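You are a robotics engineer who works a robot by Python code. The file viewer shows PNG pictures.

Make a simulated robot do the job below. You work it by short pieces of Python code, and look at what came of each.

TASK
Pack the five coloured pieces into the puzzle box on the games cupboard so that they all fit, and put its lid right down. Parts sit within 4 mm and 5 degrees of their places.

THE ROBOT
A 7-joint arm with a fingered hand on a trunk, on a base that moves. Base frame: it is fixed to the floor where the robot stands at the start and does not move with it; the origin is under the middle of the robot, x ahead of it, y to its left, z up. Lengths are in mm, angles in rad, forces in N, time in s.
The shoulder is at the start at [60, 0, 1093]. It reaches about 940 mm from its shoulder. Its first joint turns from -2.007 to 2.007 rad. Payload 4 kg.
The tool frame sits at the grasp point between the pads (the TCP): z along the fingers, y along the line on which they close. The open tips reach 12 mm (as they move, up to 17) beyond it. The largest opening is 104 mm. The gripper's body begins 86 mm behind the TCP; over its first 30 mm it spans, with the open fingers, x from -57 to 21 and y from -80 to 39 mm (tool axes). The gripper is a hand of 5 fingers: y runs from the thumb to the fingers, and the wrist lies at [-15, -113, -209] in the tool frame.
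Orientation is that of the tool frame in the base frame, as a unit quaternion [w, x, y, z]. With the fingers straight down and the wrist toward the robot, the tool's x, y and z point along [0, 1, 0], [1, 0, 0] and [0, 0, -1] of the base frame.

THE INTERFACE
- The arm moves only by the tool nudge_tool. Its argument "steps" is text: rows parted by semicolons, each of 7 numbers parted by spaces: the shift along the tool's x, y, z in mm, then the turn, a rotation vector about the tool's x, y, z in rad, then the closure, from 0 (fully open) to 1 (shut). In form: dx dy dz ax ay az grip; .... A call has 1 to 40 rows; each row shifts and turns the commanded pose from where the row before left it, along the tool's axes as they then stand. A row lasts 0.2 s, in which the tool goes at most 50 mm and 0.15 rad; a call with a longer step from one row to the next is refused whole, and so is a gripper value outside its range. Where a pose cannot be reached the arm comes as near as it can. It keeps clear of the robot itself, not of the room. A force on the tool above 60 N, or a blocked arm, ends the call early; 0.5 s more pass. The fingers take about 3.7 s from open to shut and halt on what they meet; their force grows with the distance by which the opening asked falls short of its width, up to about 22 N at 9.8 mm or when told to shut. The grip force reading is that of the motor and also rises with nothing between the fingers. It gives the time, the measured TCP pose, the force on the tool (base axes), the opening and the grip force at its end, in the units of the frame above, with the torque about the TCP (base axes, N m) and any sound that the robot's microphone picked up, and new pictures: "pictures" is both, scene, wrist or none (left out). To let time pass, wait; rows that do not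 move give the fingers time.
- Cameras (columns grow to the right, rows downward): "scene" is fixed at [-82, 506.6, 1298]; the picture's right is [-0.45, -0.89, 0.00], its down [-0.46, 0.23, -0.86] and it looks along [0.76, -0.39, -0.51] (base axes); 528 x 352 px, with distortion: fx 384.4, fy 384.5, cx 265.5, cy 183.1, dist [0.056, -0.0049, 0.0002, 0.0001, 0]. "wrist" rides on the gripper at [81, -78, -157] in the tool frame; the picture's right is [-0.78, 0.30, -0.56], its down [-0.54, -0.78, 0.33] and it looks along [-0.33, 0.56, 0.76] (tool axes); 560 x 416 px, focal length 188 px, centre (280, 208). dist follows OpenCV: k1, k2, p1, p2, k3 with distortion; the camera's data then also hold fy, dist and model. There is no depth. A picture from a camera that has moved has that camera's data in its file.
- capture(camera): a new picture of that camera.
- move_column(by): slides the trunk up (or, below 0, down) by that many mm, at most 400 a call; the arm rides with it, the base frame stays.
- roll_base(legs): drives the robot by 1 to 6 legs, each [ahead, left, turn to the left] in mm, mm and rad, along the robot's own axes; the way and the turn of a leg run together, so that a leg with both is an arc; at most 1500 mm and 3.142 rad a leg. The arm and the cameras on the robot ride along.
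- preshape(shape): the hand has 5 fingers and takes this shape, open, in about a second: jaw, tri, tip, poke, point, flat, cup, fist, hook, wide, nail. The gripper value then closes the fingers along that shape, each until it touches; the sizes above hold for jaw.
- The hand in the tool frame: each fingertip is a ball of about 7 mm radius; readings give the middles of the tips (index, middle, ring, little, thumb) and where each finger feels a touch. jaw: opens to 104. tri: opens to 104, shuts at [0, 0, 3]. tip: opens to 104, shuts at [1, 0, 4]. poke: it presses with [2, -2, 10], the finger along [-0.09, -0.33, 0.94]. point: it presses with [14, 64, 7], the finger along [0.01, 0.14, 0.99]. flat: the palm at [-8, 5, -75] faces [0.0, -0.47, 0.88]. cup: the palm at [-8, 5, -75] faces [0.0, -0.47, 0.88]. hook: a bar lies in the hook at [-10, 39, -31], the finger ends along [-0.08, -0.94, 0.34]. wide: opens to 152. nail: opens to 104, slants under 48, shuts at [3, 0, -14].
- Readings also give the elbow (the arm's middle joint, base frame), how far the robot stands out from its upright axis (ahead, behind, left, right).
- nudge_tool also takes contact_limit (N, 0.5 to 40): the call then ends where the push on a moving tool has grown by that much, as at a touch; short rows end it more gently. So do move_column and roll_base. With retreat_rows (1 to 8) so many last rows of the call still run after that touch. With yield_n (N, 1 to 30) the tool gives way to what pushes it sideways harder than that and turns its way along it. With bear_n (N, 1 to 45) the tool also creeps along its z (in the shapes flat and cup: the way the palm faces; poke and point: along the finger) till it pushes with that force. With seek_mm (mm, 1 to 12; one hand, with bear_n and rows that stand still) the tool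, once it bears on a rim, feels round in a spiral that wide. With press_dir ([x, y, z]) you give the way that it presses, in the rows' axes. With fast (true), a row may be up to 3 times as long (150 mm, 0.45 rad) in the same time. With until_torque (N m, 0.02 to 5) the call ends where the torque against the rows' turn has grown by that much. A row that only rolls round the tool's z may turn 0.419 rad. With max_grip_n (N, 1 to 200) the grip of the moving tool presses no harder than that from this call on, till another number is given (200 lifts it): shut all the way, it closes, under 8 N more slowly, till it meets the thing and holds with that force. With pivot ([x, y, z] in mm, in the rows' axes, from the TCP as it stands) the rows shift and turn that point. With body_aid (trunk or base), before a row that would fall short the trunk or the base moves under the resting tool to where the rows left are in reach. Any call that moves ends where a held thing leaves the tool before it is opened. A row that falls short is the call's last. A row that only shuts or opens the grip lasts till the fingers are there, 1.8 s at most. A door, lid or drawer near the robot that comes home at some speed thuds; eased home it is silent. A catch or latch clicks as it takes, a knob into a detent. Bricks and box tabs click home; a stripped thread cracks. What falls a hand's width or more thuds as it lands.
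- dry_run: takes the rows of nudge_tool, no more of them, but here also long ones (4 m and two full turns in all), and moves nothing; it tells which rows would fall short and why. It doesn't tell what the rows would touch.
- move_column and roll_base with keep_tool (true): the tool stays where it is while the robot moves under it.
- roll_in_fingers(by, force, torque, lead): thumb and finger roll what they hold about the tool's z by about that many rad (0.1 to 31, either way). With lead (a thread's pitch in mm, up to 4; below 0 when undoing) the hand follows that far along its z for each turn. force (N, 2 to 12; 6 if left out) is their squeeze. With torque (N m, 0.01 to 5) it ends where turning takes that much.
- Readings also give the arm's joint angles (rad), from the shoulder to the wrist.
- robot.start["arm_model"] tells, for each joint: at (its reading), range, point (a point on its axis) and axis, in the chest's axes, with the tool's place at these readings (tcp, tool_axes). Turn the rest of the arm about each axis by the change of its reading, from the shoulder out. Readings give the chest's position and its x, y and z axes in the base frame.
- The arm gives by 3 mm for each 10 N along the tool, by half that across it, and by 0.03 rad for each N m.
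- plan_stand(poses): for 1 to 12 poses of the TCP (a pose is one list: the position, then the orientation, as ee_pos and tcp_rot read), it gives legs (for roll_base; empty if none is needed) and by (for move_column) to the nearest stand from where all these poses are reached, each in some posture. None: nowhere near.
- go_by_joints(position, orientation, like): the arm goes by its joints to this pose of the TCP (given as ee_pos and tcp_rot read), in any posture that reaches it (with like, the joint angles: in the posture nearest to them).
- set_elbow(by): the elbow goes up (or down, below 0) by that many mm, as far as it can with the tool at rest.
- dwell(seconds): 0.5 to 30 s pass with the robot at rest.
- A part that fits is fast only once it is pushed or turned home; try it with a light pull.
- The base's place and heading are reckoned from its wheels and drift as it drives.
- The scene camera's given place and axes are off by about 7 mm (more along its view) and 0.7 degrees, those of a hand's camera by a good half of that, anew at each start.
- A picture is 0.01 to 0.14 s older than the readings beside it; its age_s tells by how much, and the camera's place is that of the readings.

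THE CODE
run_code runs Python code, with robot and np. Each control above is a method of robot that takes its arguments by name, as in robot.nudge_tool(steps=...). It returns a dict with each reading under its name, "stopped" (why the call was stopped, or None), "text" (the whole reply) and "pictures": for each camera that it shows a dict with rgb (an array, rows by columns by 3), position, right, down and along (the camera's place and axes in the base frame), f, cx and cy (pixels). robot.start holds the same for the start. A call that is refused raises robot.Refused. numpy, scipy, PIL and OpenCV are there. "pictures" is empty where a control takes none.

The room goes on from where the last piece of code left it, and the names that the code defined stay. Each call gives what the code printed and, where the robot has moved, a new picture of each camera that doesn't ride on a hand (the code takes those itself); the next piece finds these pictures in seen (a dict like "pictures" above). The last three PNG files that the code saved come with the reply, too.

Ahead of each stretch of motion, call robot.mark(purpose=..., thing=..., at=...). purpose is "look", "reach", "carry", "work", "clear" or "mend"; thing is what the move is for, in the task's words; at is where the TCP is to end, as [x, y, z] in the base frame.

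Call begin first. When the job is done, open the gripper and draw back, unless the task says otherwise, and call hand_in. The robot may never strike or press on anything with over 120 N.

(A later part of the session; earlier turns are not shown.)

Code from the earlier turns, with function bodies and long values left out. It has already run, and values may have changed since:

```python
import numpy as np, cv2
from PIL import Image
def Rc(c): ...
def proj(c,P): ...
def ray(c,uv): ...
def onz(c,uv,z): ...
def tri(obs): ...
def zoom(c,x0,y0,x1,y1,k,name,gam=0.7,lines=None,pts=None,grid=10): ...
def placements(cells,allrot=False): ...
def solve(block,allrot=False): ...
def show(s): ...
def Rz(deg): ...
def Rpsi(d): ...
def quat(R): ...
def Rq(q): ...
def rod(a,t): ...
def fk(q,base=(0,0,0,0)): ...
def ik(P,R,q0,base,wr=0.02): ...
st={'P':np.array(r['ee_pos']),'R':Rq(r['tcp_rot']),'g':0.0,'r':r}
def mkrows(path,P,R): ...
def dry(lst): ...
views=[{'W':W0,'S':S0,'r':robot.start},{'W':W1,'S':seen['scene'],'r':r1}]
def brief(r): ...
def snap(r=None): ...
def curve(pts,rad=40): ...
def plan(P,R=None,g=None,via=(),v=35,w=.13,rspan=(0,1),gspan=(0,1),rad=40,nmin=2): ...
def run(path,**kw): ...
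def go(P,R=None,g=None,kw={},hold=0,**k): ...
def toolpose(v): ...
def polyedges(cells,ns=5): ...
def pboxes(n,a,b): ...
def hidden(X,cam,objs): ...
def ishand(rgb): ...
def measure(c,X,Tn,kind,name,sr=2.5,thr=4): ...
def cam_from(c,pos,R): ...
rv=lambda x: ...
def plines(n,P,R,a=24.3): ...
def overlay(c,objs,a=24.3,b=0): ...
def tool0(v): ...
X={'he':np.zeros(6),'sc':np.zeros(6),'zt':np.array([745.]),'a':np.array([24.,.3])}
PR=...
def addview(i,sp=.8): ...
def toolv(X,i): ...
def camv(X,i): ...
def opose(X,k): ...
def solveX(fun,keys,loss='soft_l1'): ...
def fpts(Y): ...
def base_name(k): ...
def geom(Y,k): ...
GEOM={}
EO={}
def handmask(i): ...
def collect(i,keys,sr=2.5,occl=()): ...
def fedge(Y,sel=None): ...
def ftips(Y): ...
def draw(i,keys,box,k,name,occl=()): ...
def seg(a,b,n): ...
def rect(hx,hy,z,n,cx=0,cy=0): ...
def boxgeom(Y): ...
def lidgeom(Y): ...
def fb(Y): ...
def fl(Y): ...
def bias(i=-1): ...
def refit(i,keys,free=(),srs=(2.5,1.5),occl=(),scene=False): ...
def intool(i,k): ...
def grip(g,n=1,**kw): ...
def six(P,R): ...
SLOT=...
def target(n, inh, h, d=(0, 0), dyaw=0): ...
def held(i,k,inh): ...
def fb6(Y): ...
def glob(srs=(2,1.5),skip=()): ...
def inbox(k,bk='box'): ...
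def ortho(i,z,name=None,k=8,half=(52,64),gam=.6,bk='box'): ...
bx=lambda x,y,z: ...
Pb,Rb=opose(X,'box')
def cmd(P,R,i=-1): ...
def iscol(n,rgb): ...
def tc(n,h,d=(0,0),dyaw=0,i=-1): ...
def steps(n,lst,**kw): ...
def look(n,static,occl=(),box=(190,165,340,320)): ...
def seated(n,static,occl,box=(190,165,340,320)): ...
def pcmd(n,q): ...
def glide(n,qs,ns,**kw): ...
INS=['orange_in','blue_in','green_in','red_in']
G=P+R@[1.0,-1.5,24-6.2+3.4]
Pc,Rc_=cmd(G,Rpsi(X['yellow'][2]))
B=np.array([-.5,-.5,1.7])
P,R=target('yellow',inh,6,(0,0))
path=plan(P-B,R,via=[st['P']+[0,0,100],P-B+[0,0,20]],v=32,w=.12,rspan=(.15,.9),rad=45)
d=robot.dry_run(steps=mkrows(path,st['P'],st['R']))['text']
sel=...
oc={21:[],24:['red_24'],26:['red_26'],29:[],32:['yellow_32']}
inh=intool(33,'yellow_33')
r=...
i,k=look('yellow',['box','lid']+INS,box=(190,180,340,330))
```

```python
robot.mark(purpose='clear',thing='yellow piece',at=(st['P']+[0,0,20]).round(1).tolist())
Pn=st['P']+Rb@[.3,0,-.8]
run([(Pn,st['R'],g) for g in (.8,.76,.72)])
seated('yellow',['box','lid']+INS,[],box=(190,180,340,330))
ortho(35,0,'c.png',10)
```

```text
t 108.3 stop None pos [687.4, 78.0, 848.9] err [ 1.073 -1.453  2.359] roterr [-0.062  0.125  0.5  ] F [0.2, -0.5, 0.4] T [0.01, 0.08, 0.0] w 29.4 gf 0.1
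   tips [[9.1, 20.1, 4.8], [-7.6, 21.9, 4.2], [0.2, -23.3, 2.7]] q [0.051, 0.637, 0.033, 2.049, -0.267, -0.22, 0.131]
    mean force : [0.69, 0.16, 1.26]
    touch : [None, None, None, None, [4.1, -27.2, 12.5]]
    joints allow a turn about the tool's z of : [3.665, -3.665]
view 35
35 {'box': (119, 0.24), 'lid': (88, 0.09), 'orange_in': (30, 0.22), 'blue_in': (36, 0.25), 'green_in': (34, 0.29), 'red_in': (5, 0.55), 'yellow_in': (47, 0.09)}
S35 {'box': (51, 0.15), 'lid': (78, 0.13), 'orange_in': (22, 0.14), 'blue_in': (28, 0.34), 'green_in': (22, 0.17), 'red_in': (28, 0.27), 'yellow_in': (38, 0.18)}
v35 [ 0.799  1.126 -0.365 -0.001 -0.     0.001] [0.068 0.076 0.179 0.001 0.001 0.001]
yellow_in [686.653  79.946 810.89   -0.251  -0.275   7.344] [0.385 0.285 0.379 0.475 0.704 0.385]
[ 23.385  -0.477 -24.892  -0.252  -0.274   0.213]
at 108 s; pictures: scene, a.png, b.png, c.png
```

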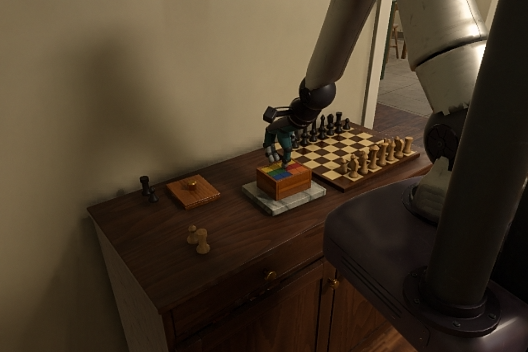

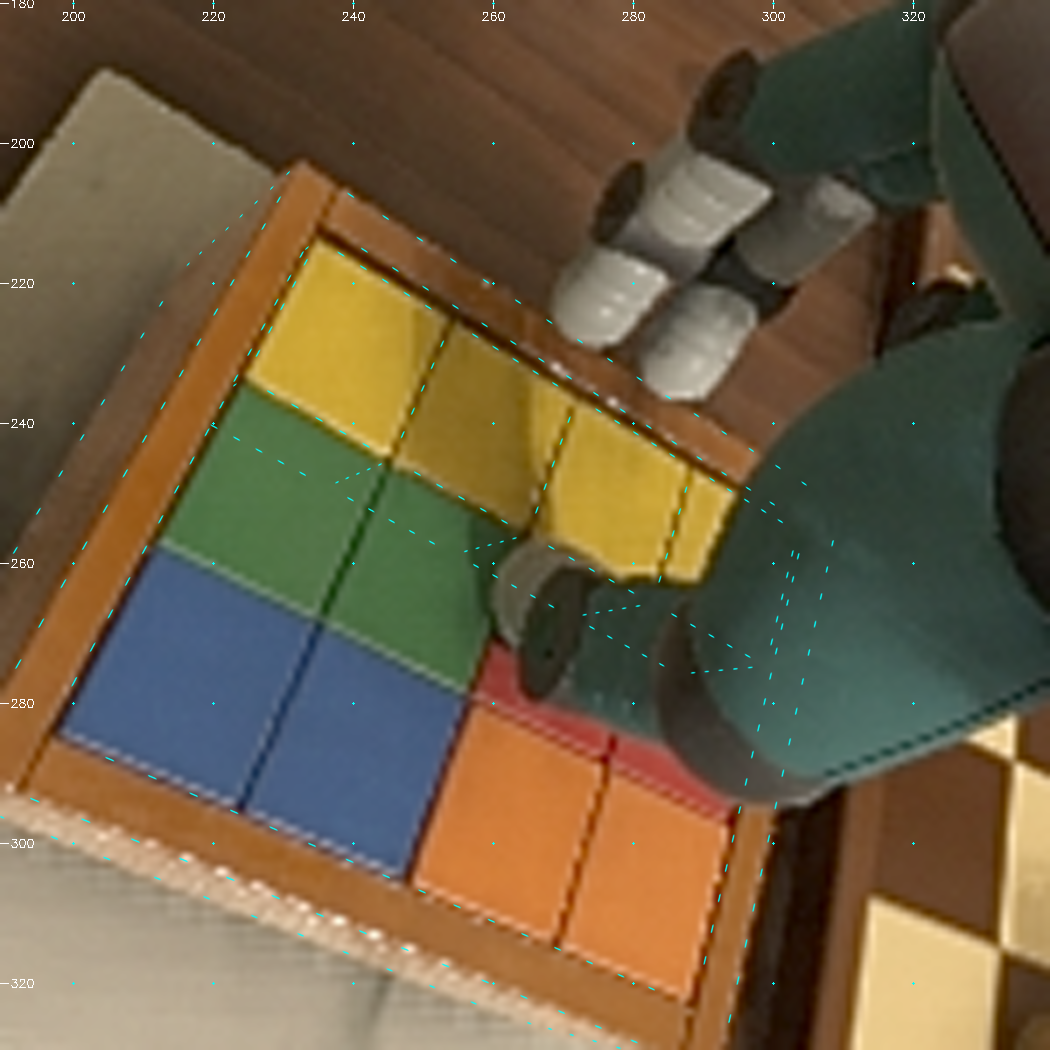

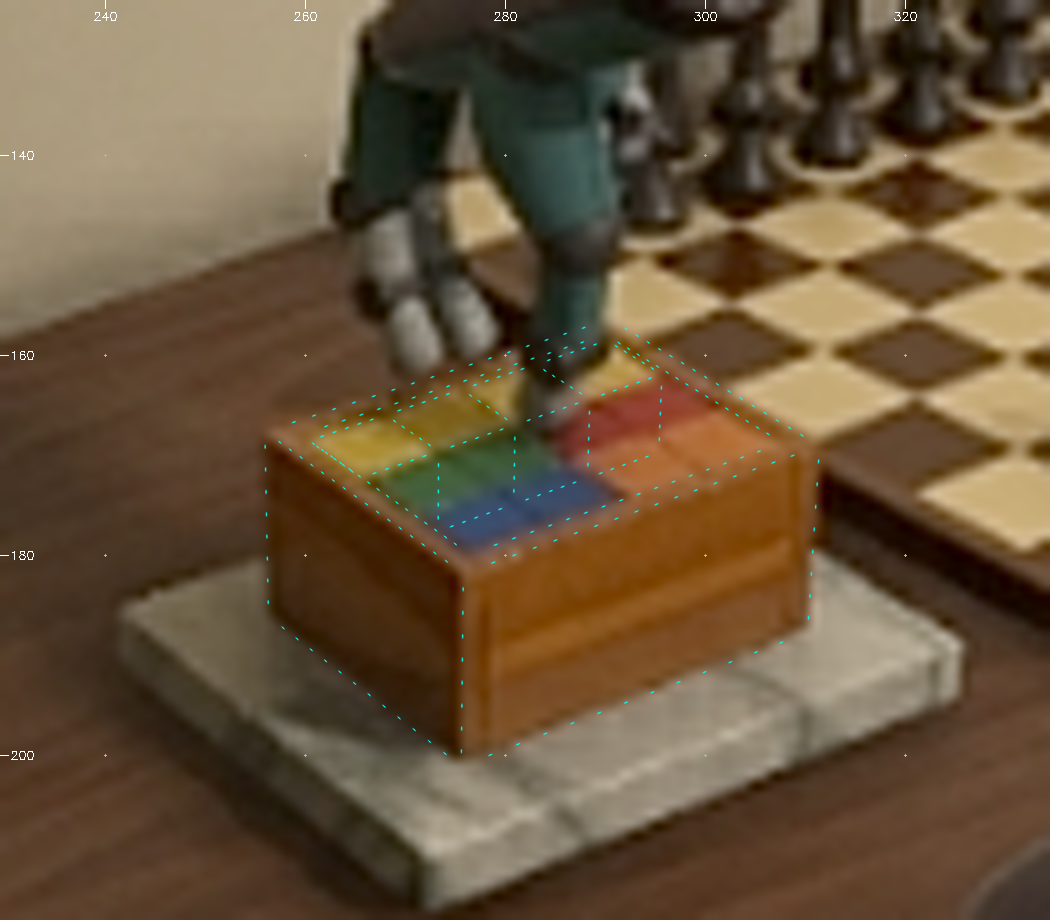

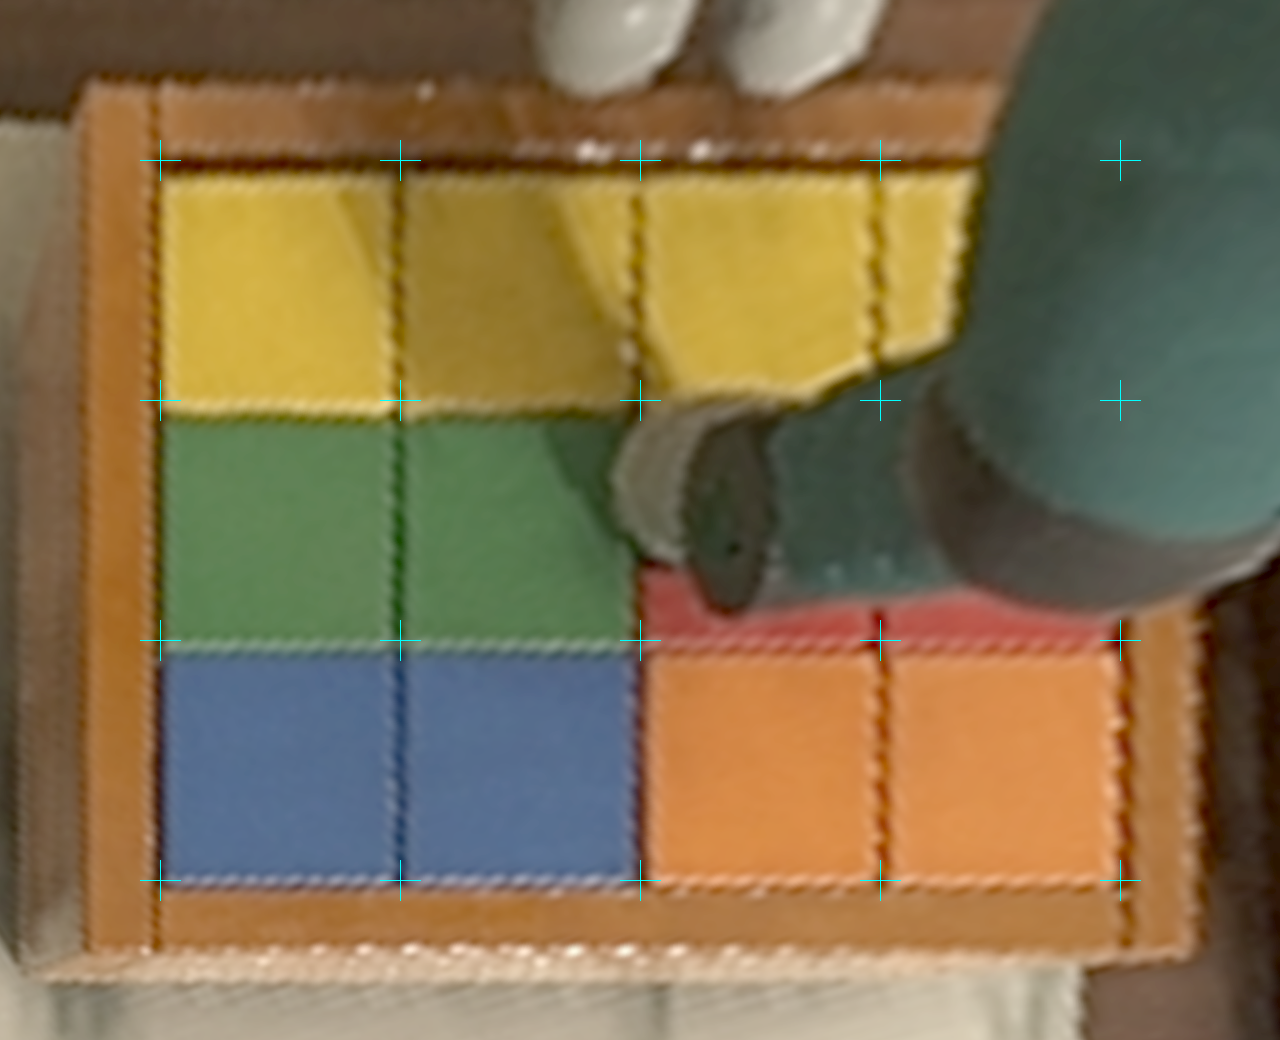

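```python
_isc2=iscol
def iscol(n,rgb):
    if n=='slab':
        hsv=cv2.cvtColor(np.clip(rgb,0,255).astype(np.float32).reshape(-1,1,3)/255,cv2.COLOR_RGB2HSV)[:,0]; h,s,v=hsv.T
        return (h>28)&(h<75)&(s<.5)
    return _isc2(n,rgb)
def slabgeom(Y):
    hx,hy,h=Y['sl']; S=rect(hx,hy,h,20)+rect(hx,hy,0,12)
    L=np.concatenate([s[0] for s in S]);T=np.concatenate([s[1] for s in S])
    return L,T,np.ones(len(L),int),[(np.array([-hx+.3,-hy+.3,.3]),np.array([hx-.3,hy-.3,h-.3]))]
GEOM['slab']=slabgeom; X['slab']=np.array([*Pb[:2],X['box'][5]]); X['sl']=np.array([70,85.5,19.5])
sl={6:['orange_6'],7:[],8:[],9:[],10:[],11:[],16:[],18:[],21:[],32:[],35:[],'S22':[]}
for sr in (3,2,1.5):
    for j in sl: collect(j,['slab'],sr,['box']+sl[j])
    res,sd=solveX(lambda Y:fedge(Y,lambda j,k:k=='slab'),['slab','sl'])
print(X['slab'],X['sl'],{j:round(float(np.median(np.abs(fedge(X,lambda a,b:(a,b)==(j,'slab'))))*.5),2) for j in sl if (j,'slab') in EO})
P,R=opose(X,'lid');print(X['lid'],X['ld'])
circ=lambda r,z:[(P+[r*np.cos(t),r*np.sin(t),z],P+[r*np.cos(t+.08),r*np.sin(t+.08),z]) for t in np.arange(0,6.28,.3)]
a=zoom(camv(X,3),322,335,362,375,14,None,lines=circ(10.5,14.7)+circ(10.5,32),grid=0)
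u=proj(camv(X,22),P+[0,0,24])[0].astype(int);b=zoom(camv(X,22),u[0]-20,u[1]-20,u[0]+20,u[1]+20,14,None,lines=circ(10.5,14.7)+circ(10.5,32),grid=0)
u=proj(camv(X,35),P+[0,0,24])[0].astype(int);c=zoom(camv(X,35),u[0]-20,u[1]-20,u[0]+20,u[1]+20,14,None,lines=circ(10.5,14.7)+circ(10.5,32),grid=0)
Image.fromarray(np.hstack([a,b,c])).save('b.png')
SLOT['lid']=((0,0),90)
G=P+[0,0,14.7+14.3]; B=np.array([.5,.2,2.2]); psi=X['lid'][2]-45
robot.mark(purpose='reach',thing='lid',at=G.round(1).tolist())
path=plan(G-B+[0,0,24],psi,.64,via=[st['P']+[0,0,22],G-B+[0,0,75]],v=30,w=.12,rspan=(.07,.9),gspan=(.07,.8),rad=35)
d=robot.dry_run(steps=mkrows(path,st['P'],st['R']))['text'];print(d); assert d.startswith('every row')
run(path)
v=snap(); i=len(views)-1; refit(i,['lid','slab','box'],srs=(4,2.5,1.5)); print(bias(i),intool(i,'lid'))
im=draw(i,['lid'],(160,140,360,340),5,None); im2=zoom(camv(X,i),240,220,290,270,20,None,lines=circ(10.5,14.7)+circ(10.5,32),grid=0); Image.fromarray(np.hstack([im,im2])).save('a.png')
```

```text
[663.422  77.48    7.193] [70.012 85.129 19.292] {6: 0.17, 7: 0.17, 8: 0.17, 9: 0.15, 10: 0.08, 11: 0.08, 16: 0.23, 18: 0.16, 21: 0.2, 32: 0.1, 35: 0.15, 'S22': 0.28}
[774.926 288.247   7.401] [61.524 49.154 14.726]
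every row is in reach
fingertips at the last pose, as now bent (base frame): [[797.0, 282.0, 810.0], [787.0, 268.0, 810.0], [754.0, 272.0, 870.0], [746.0, 264.0, 877.0], [756.0, 302.0, 811.0]]
t 111.3 stop None pos [774.3, 289.6, 814.4] err [-0.126  1.553  2.682] roterr [0.359 0.049 0.166] F [0.5, 0.2, -0.3] T [-0.03, 0.01, 0.0] w 36.7 gf 0.0
   tips [[9.2, 25.9, 4.1], [-8.4, 25.7, 4.0], [-0.1, -26.2, 3.2]] q [-1.066, 1.251, -0.915, 1.349, 0.386, 0.595, 1.1]
    joints allow a turn about the tool's z of : [1.222, -3.142]
view 36
36 {'lid': (55, 0.13), 'slab': (29, 0.11)}
v36 [ 0.527  0.729  0.138  0.    -0.001 -0.   ] [0.154 0.156 0.286 0.002 0.002 0.001]
(array([0.431, 2.419, 2.761]), array([0.438, 0.098, 0.089])) (array([-1.987,  1.728, 53.542]), array([[ 0.706,  0.708,  0.005],
       [ 0.708, -0.706, -0.006],
       [-0.001,  0.008, -1.   ]]))
at 111 s; pictures: scene, b.png, a.png
```

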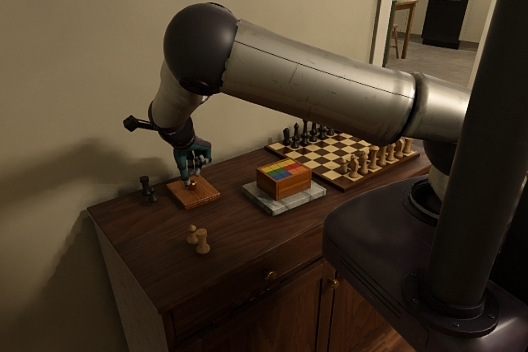

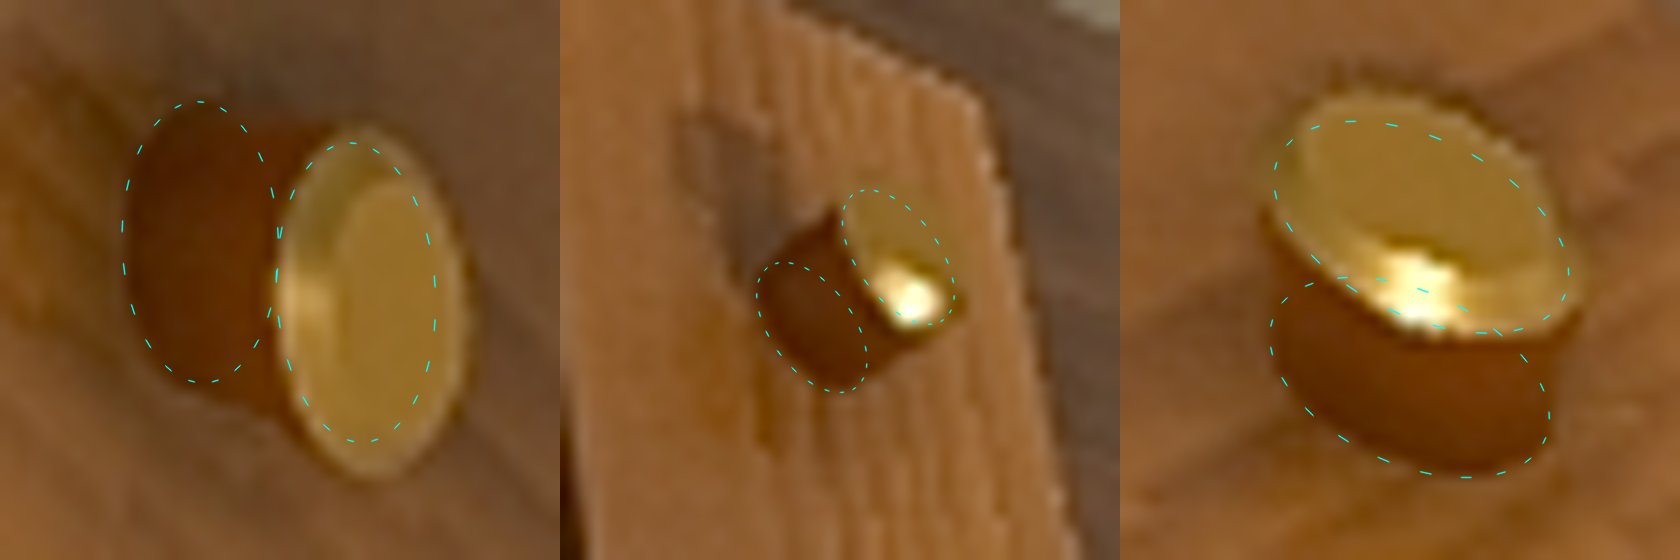

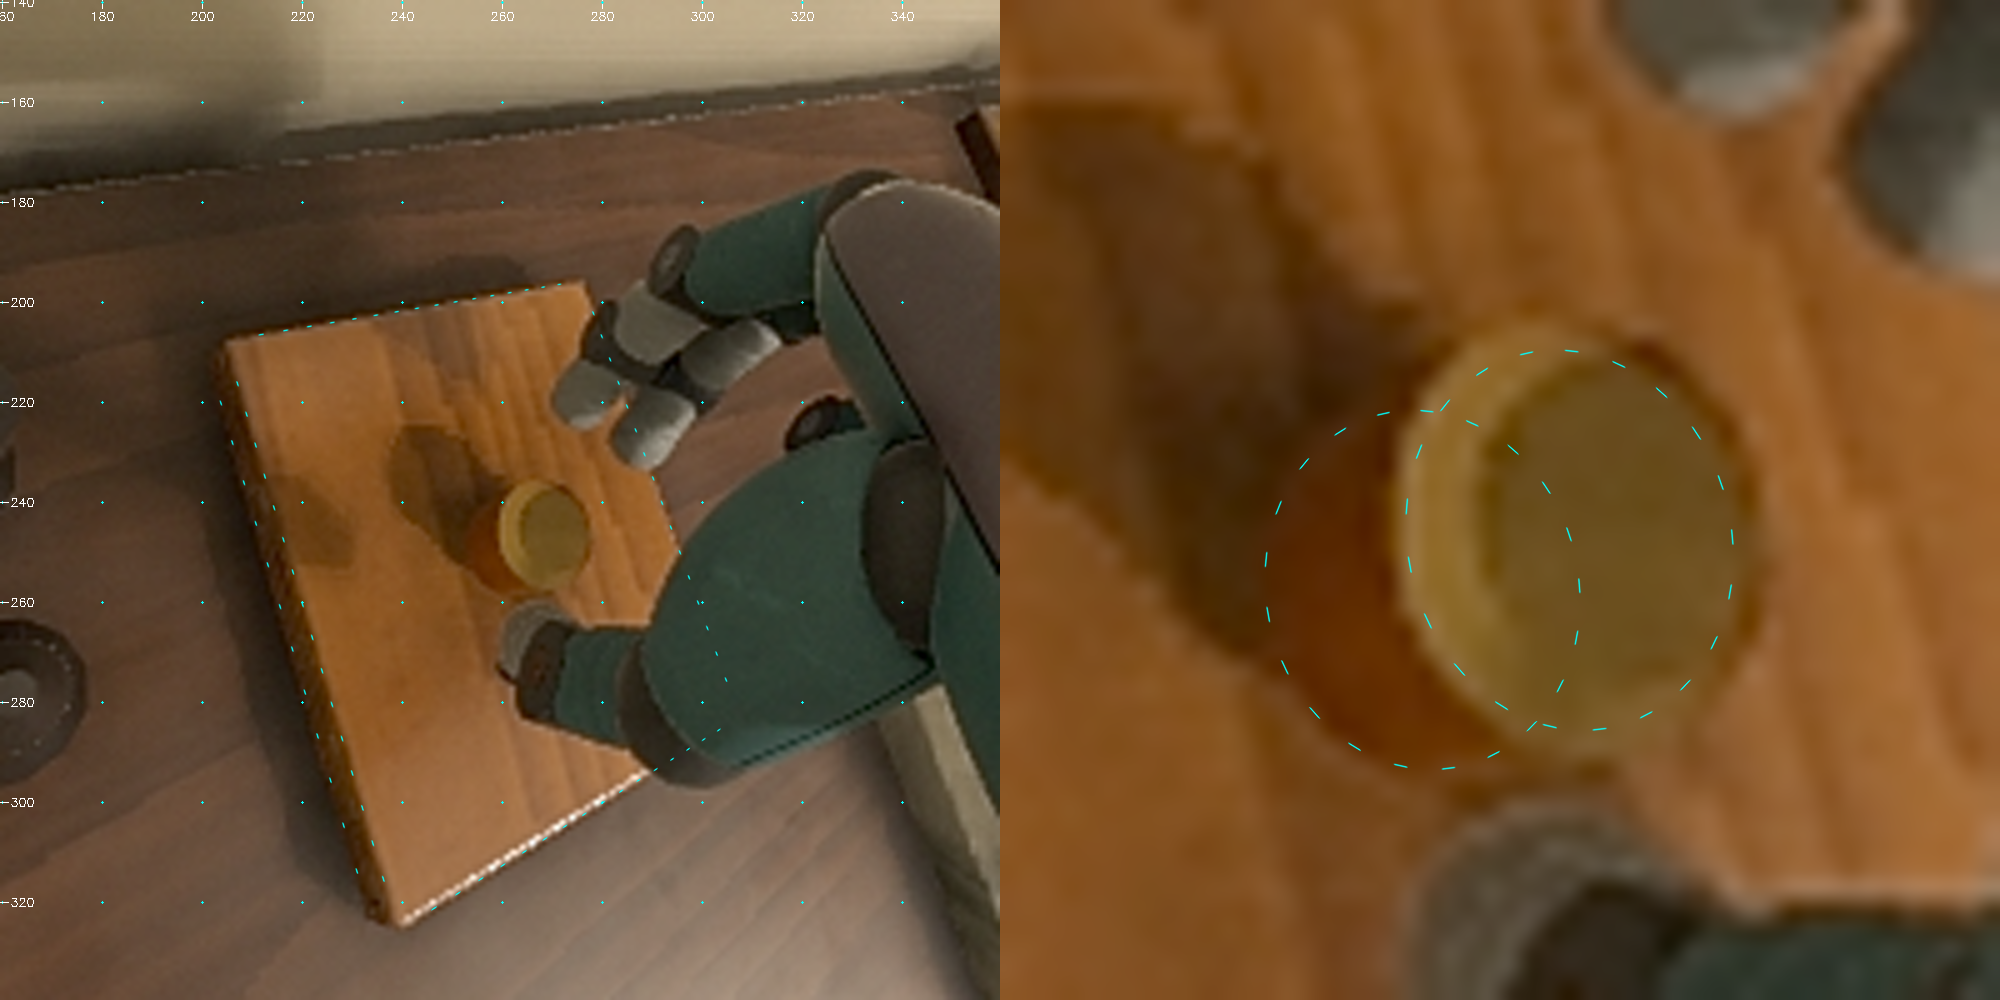

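```python
P,R=opose(X,'lid'); Rg=Rpsi(X['lid'][2]-45); G=P+[0,0,29.3]-Rg@[0,-.3,0]
Pc,Rc_=cmd(G,Rg)
go(Pc,Rc_,.66,v=6,via=[Pc+[0,0,16]],rad=4)
v=snap(); refit(37,['lid','slab'],srs=(3,2,1.5)); print(bias(37),intool(37,'lid'))
inh=intool(37,'lid')
assert np.abs(inh[0][:2]).max()<1.6 and 27.8<inh[0][2]<31
r=grip(1.0,2,max_grip_n=7)
v=snap(); addview(38); held(38,'lid_38',inh); refit(38,['lid_38','slab'],free=['lid_38'],scene=True); print(X['lid_38'],intool(38,'lid_38'))
draw(38,['lid_38'],(180,160,360,350),6,'a.png')
```

```text
t 113.2 stop None pos [774.7, 286.8, 789.0] err [-0.033  1.155  1.543] roterr [ 0.436 -0.157  0.306] F [-0.5, 1.8, 2.3] T [0.02, 0.04, -0.02] w 35.6 gf 0.1
   tips [[8.9, 24.8, 3.9], [-8.5, 23.2, 3.5], [-0.1, -26.2, 3.2]] q [-1.056, 1.302, -0.902, 1.332, 0.393, 0.567, 1.121]
    touch : [None, [-12.2, 23.5, 11.7], None, None, [4.0, -29.1, 11.5]]
    joints allow a turn about the tool's z of : [1.222, -2.967]
view 37
37 {'lid': (49, 0.24), 'slab': (17, 0.27)}
v37 [ 0.956  1.554 -0.097 -0.    -0.001 -0.001] [0.177 0.165 0.341 0.002 0.002 0.002]
(array([1.117, 2.291, 2.319]), array([ 0.335, -0.079,  0.222])) (array([-0.329, -1.026, 28.855]), array([[ 0.705,  0.709,  0.   ],
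       [ 0.709, -0.705,  0.004],
       [ 0.003, -0.002, -1.   ]]))
t 115.2 stop None pos [774.4, 286.9, 789.1] err [-0.333  1.255  1.643] roterr [0.644 0.2   0.254] F [-0.5, 1.1, 2.9] T [0.09, 0.04, 0.02] w 14.4 gf 7.2
   tips [[8.6, 12.8, 3.7], [-8.6, 13.3, 4.8], [-0.3, -18.4, 3.1]] q [-1.052, 1.3, -0.899, 1.332, 0.393, 0.567, 1.117]
    mean force : [-0.63, 0.85, 2.79]
    touch : [[6.0, 8.5, 3.5], [-7.1, 8.1, 4.7], None, None, [1.1, -16.3, 5.9]]
    joints allow a turn about the tool's z of : [1.222, -2.967]
view 38
38 {'lid_38': (48, 0.2), 'slab': (18, 0.58)}
S38 {'lid_38': (74, 0.16), 'slab': (69, 0.26)}
v38 [ 0.403  0.804  0.298 -0.    -0.001 -0.   ] [0.689 0.336 0.446 0.002 0.002 0.002]
lid_38 [774.025 288.058 761.218   0.703  -0.295   7.466] [0.729 0.357 0.499 0.347 0.308 0.208]
[774.025 288.058 761.218   0.703  -0.295   7.466] (array([-0.28 , -0.985, 28.812]), array([[ 0.705,  0.709, -0.01 ],
       [ 0.709, -0.705,  0.005],
       [-0.004, -0.01 , -1.   ]]))
at 115 s; pictures: scene, a.png
```

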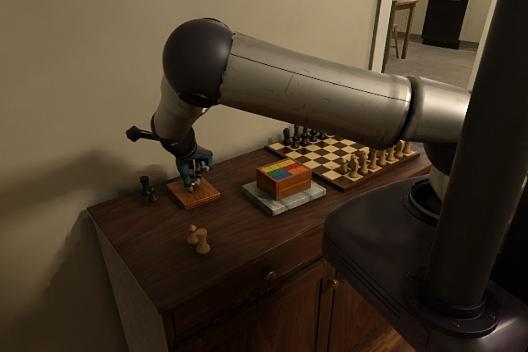

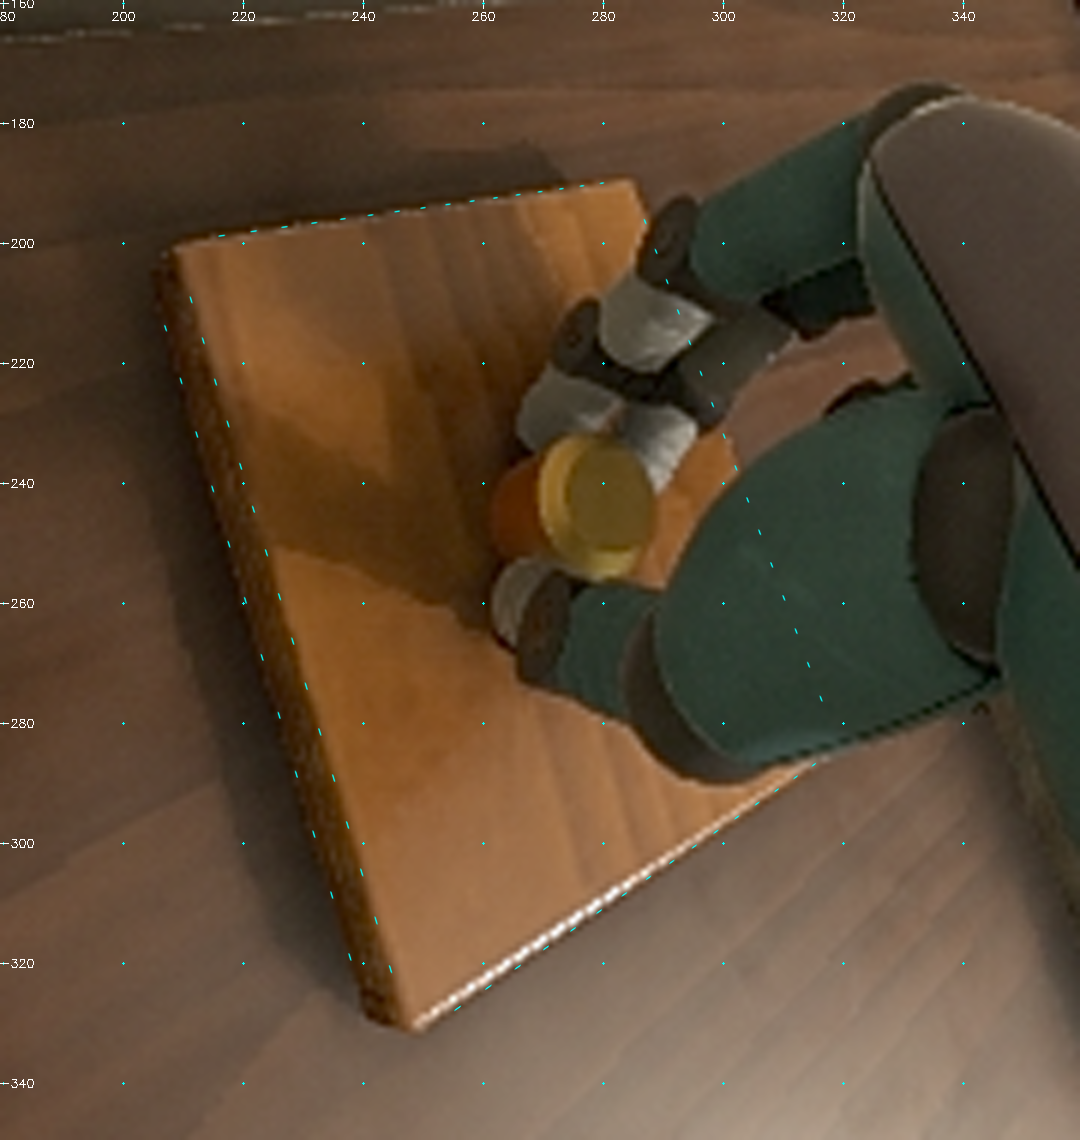

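```python
B=np.array([.8,0,2.0])
P,R=target('lid',inh,9); print(P)
robot.mark(purpose='carry',thing='lid',at=target('lid',inh,-8)[0].round(1).tolist())
path=plan(P-B,R,via=[st['P']+[0,0,104],P-B+[0,0,14]],v=22,w=.12,rspan=(.18,.93),rad=40)
d=robot.dry_run(steps=mkrows(path,st['P'],st['R']))['text'];print(d)
assert d.startswith('every row')
run(path,max_grip_n=10)
i,k=look('lid',['box','slab'],box=(150,160,360,370))
```

```text
[663.704  78.438 873.64 ]
every row is in reach
fingertips at the last pose, as now bent (base frame): [[665.0, 94.0, 869.0], [678.0, 83.0, 869.0], [679.0, 57.0, 936.0], [688.0, 50.0, 941.0], [653.0, 64.0, 870.0]]
t 119.9 stop None pos [664.4, 77.1, 872.4] err [ 1.496 -1.338  0.76 ] roterr [-0.107 -0.042  0.033] F [-0.6, 0.1, -1.4] T [0.03, 0.0, 0.02] w 13.4 gf 10.2
   tips [[8.9, 11.8, 3.4], [-8.9, 12.8, 3.8], [-0.6, -18.3, 2.9]] q [0.976, 0.948, 1.011, 1.918, -0.442, 0.344, -0.85]
    touch : [[5.8, 8.0, 3.8], [-7.4, 8.2, 3.4], None, None, [-1.3, -12.8, 3.1]]
    joints allow a turn about the tool's z of : [4.538, -2.793]
view 39
39 {'box': (26, 0.17), 'slab': (43, 0.12)}
v39 [ 0.516 -0.285  0.325  0.     0.    -0.   ] [0.199 0.216 0.438 0.002 0.002 0.001]
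pred [-0.161 -2.295  8.902 -0.03  -0.008 -0.002]
39 {'box': (26, 0.17), 'slab': (44, 0.13), 'lid_39': (54, 0.08)}
S39 {'box': (65, 0.17), 'slab': (70, 0.3), 'lid_39': (84, 0.14)}
v39 [ 0.468 -0.285  0.478  0.    -0.    -0.   ] [0.189 0.202 0.291 0.002 0.002 0.001]
lid_39 [664.559  75.377 844.532  -0.821  -0.776  97.953] [0.228 0.186 0.231 0.256 0.233 0.183]
fit [ 0.896 -2.268  8.75   0.775 -0.821  0.812] 
 (array([-1.091, -0.238, 29.163]), array([[ 0.716,  0.699,  0.   ],
       [ 0.699, -0.715, -0.016],
       [-0.011,  0.012, -1.   ]])) (array([ 0.871, -2.284,  2.054]), array([-0.023, -0.025, -0.001]))
at 120 s; pictures: scene, a.png, b.png
```

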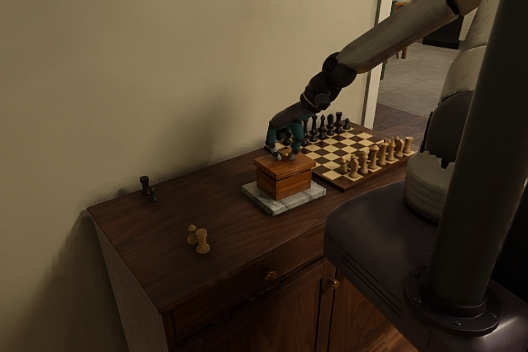

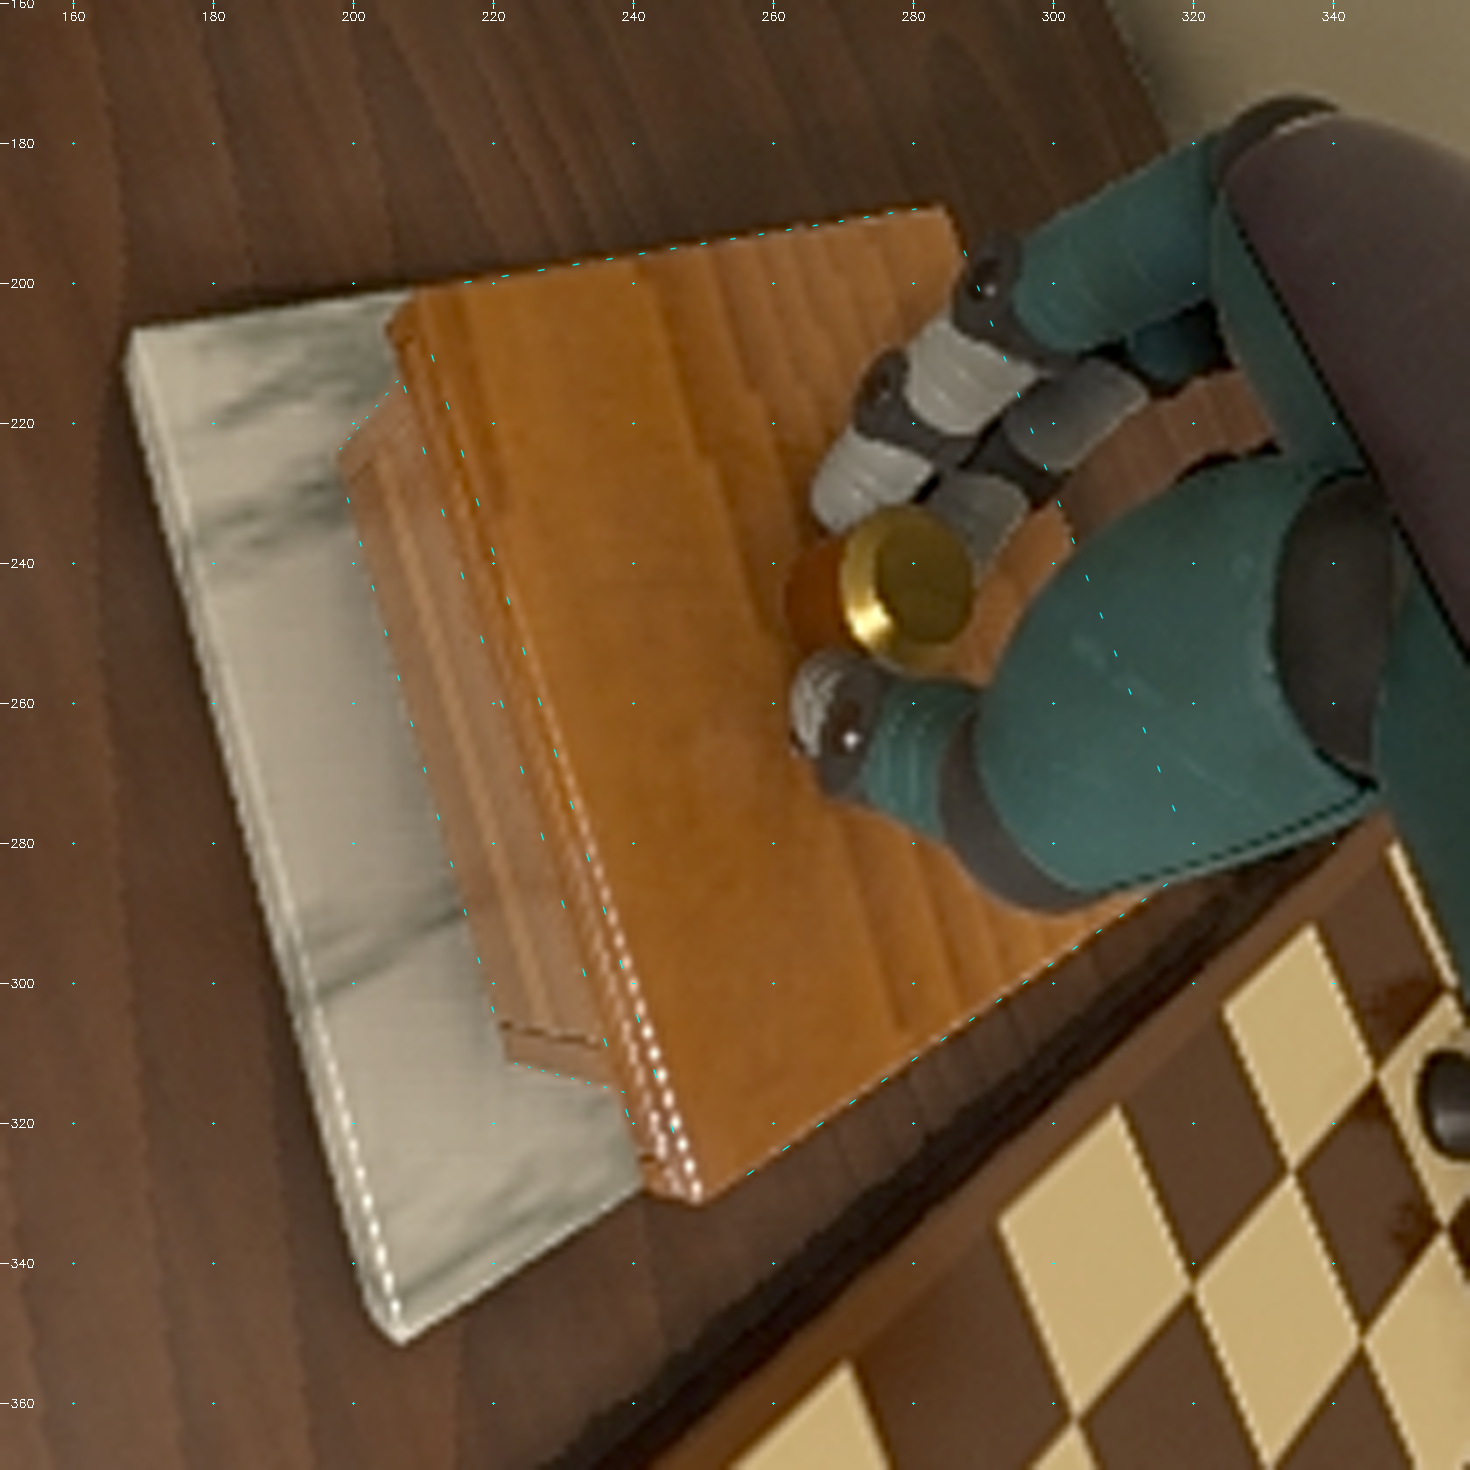

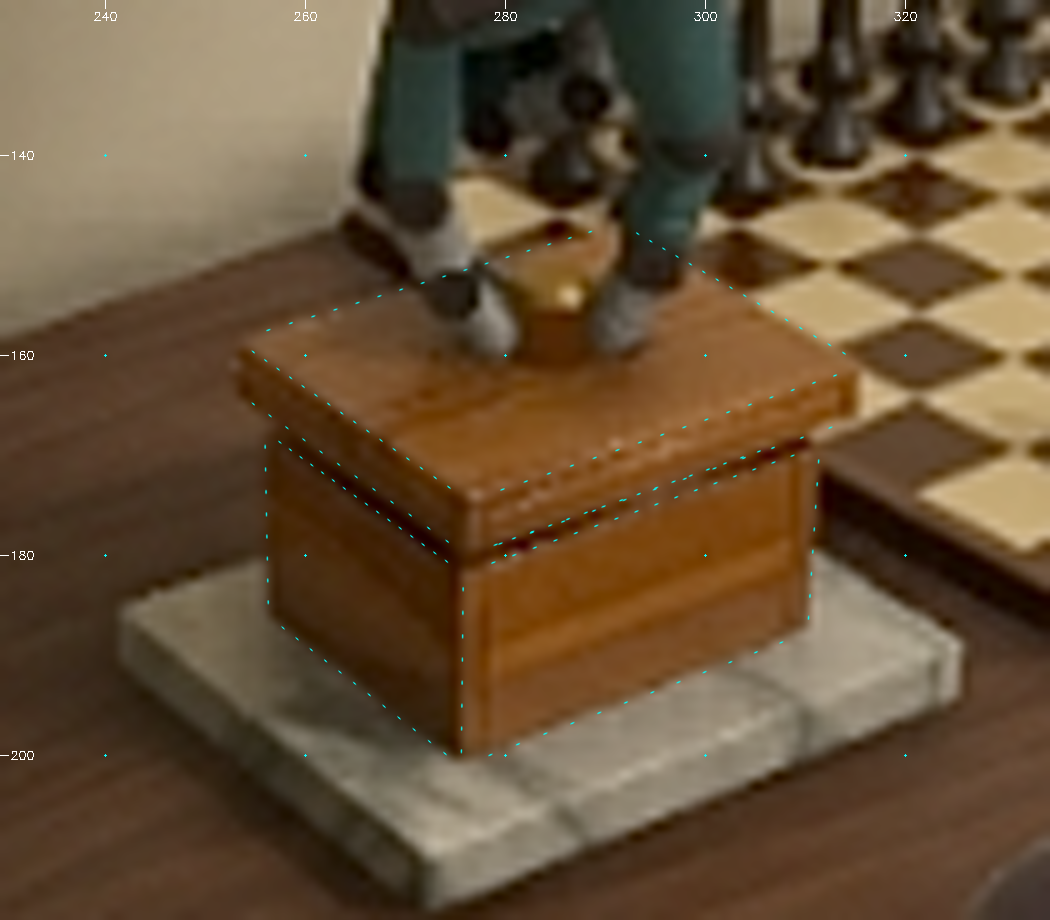

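```python
inh=intool(39,'lid_39')
r=glide('lid',[inbox('lid_39'),[0,0,4,0,0,0],[0,0,2.5,0,0,0]],[3,1],contact_limit=3)
i,k=look('lid',['box','slab'],box=(150,160,360,370))
```

```text
t 121.1 stop None pos [664.0, 80.4, 867.4] err [ 1.889 -0.631  2.017] roterr [0.018 0.232 0.123] F [-0.6, -0.5, -0.5] T [0.03, 0.02, -0.04] w 13.4 gf 10.3
   tips [[8.9, 11.8, 3.4], [-8.9, 12.8, 3.8], [-0.6, -18.3, 2.9]] q [0.939, 0.937, 0.977, 1.915, -0.44, 0.335, -0.822]
    touch : [[6.3, 7.8, 4.1], [-6.8, 8.5, 3.9], None, None, [-1.4, -12.1, 2.9]]
    joints allow a turn about the tool's z of : [4.538, -2.793]
view 40
40 {'box': (24, 0.13), 'slab': (43, 0.13)}
v40 [ 0.248 -0.574  0.716 -0.     0.001 -0.   ] [0.192 0.219 0.43  0.002 0.002 0.001]
pred [0.212 0.837 2.541 0.192 0.379 0.24 ]
40 {'box': (24, 0.12), 'slab': (42, 0.13), 'lid_40': (54, 0.09)}
S40 {'box': (48, 0.15), 'slab': (70, 0.3), 'lid_40': (82, 0.14)}
v40 [ 0.223 -0.576  0.832  0.     0.001 -0.   ] [0.185 0.208 0.297 0.002 0.002 0.001]
lid_40 [663.545  78.357 838.39    0.281  -0.255  97.406] [0.225 0.193 0.239 0.259 0.258 0.187]
fit [0.259 0.815 2.608 0.254 0.281 0.276] 
 (array([-1.16 , -0.206, 29.21 ]), array([[ 0.716,  0.698,  0.001],
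       [ 0.698, -0.716, -0.018],
       [-0.012,  0.013, -1.   ]])) (array([ 1.152, -1.503,  2.216]), array([0.126, 0.372, 0.245]))
at 121 s; pictures: scene, a.png, b.png
```

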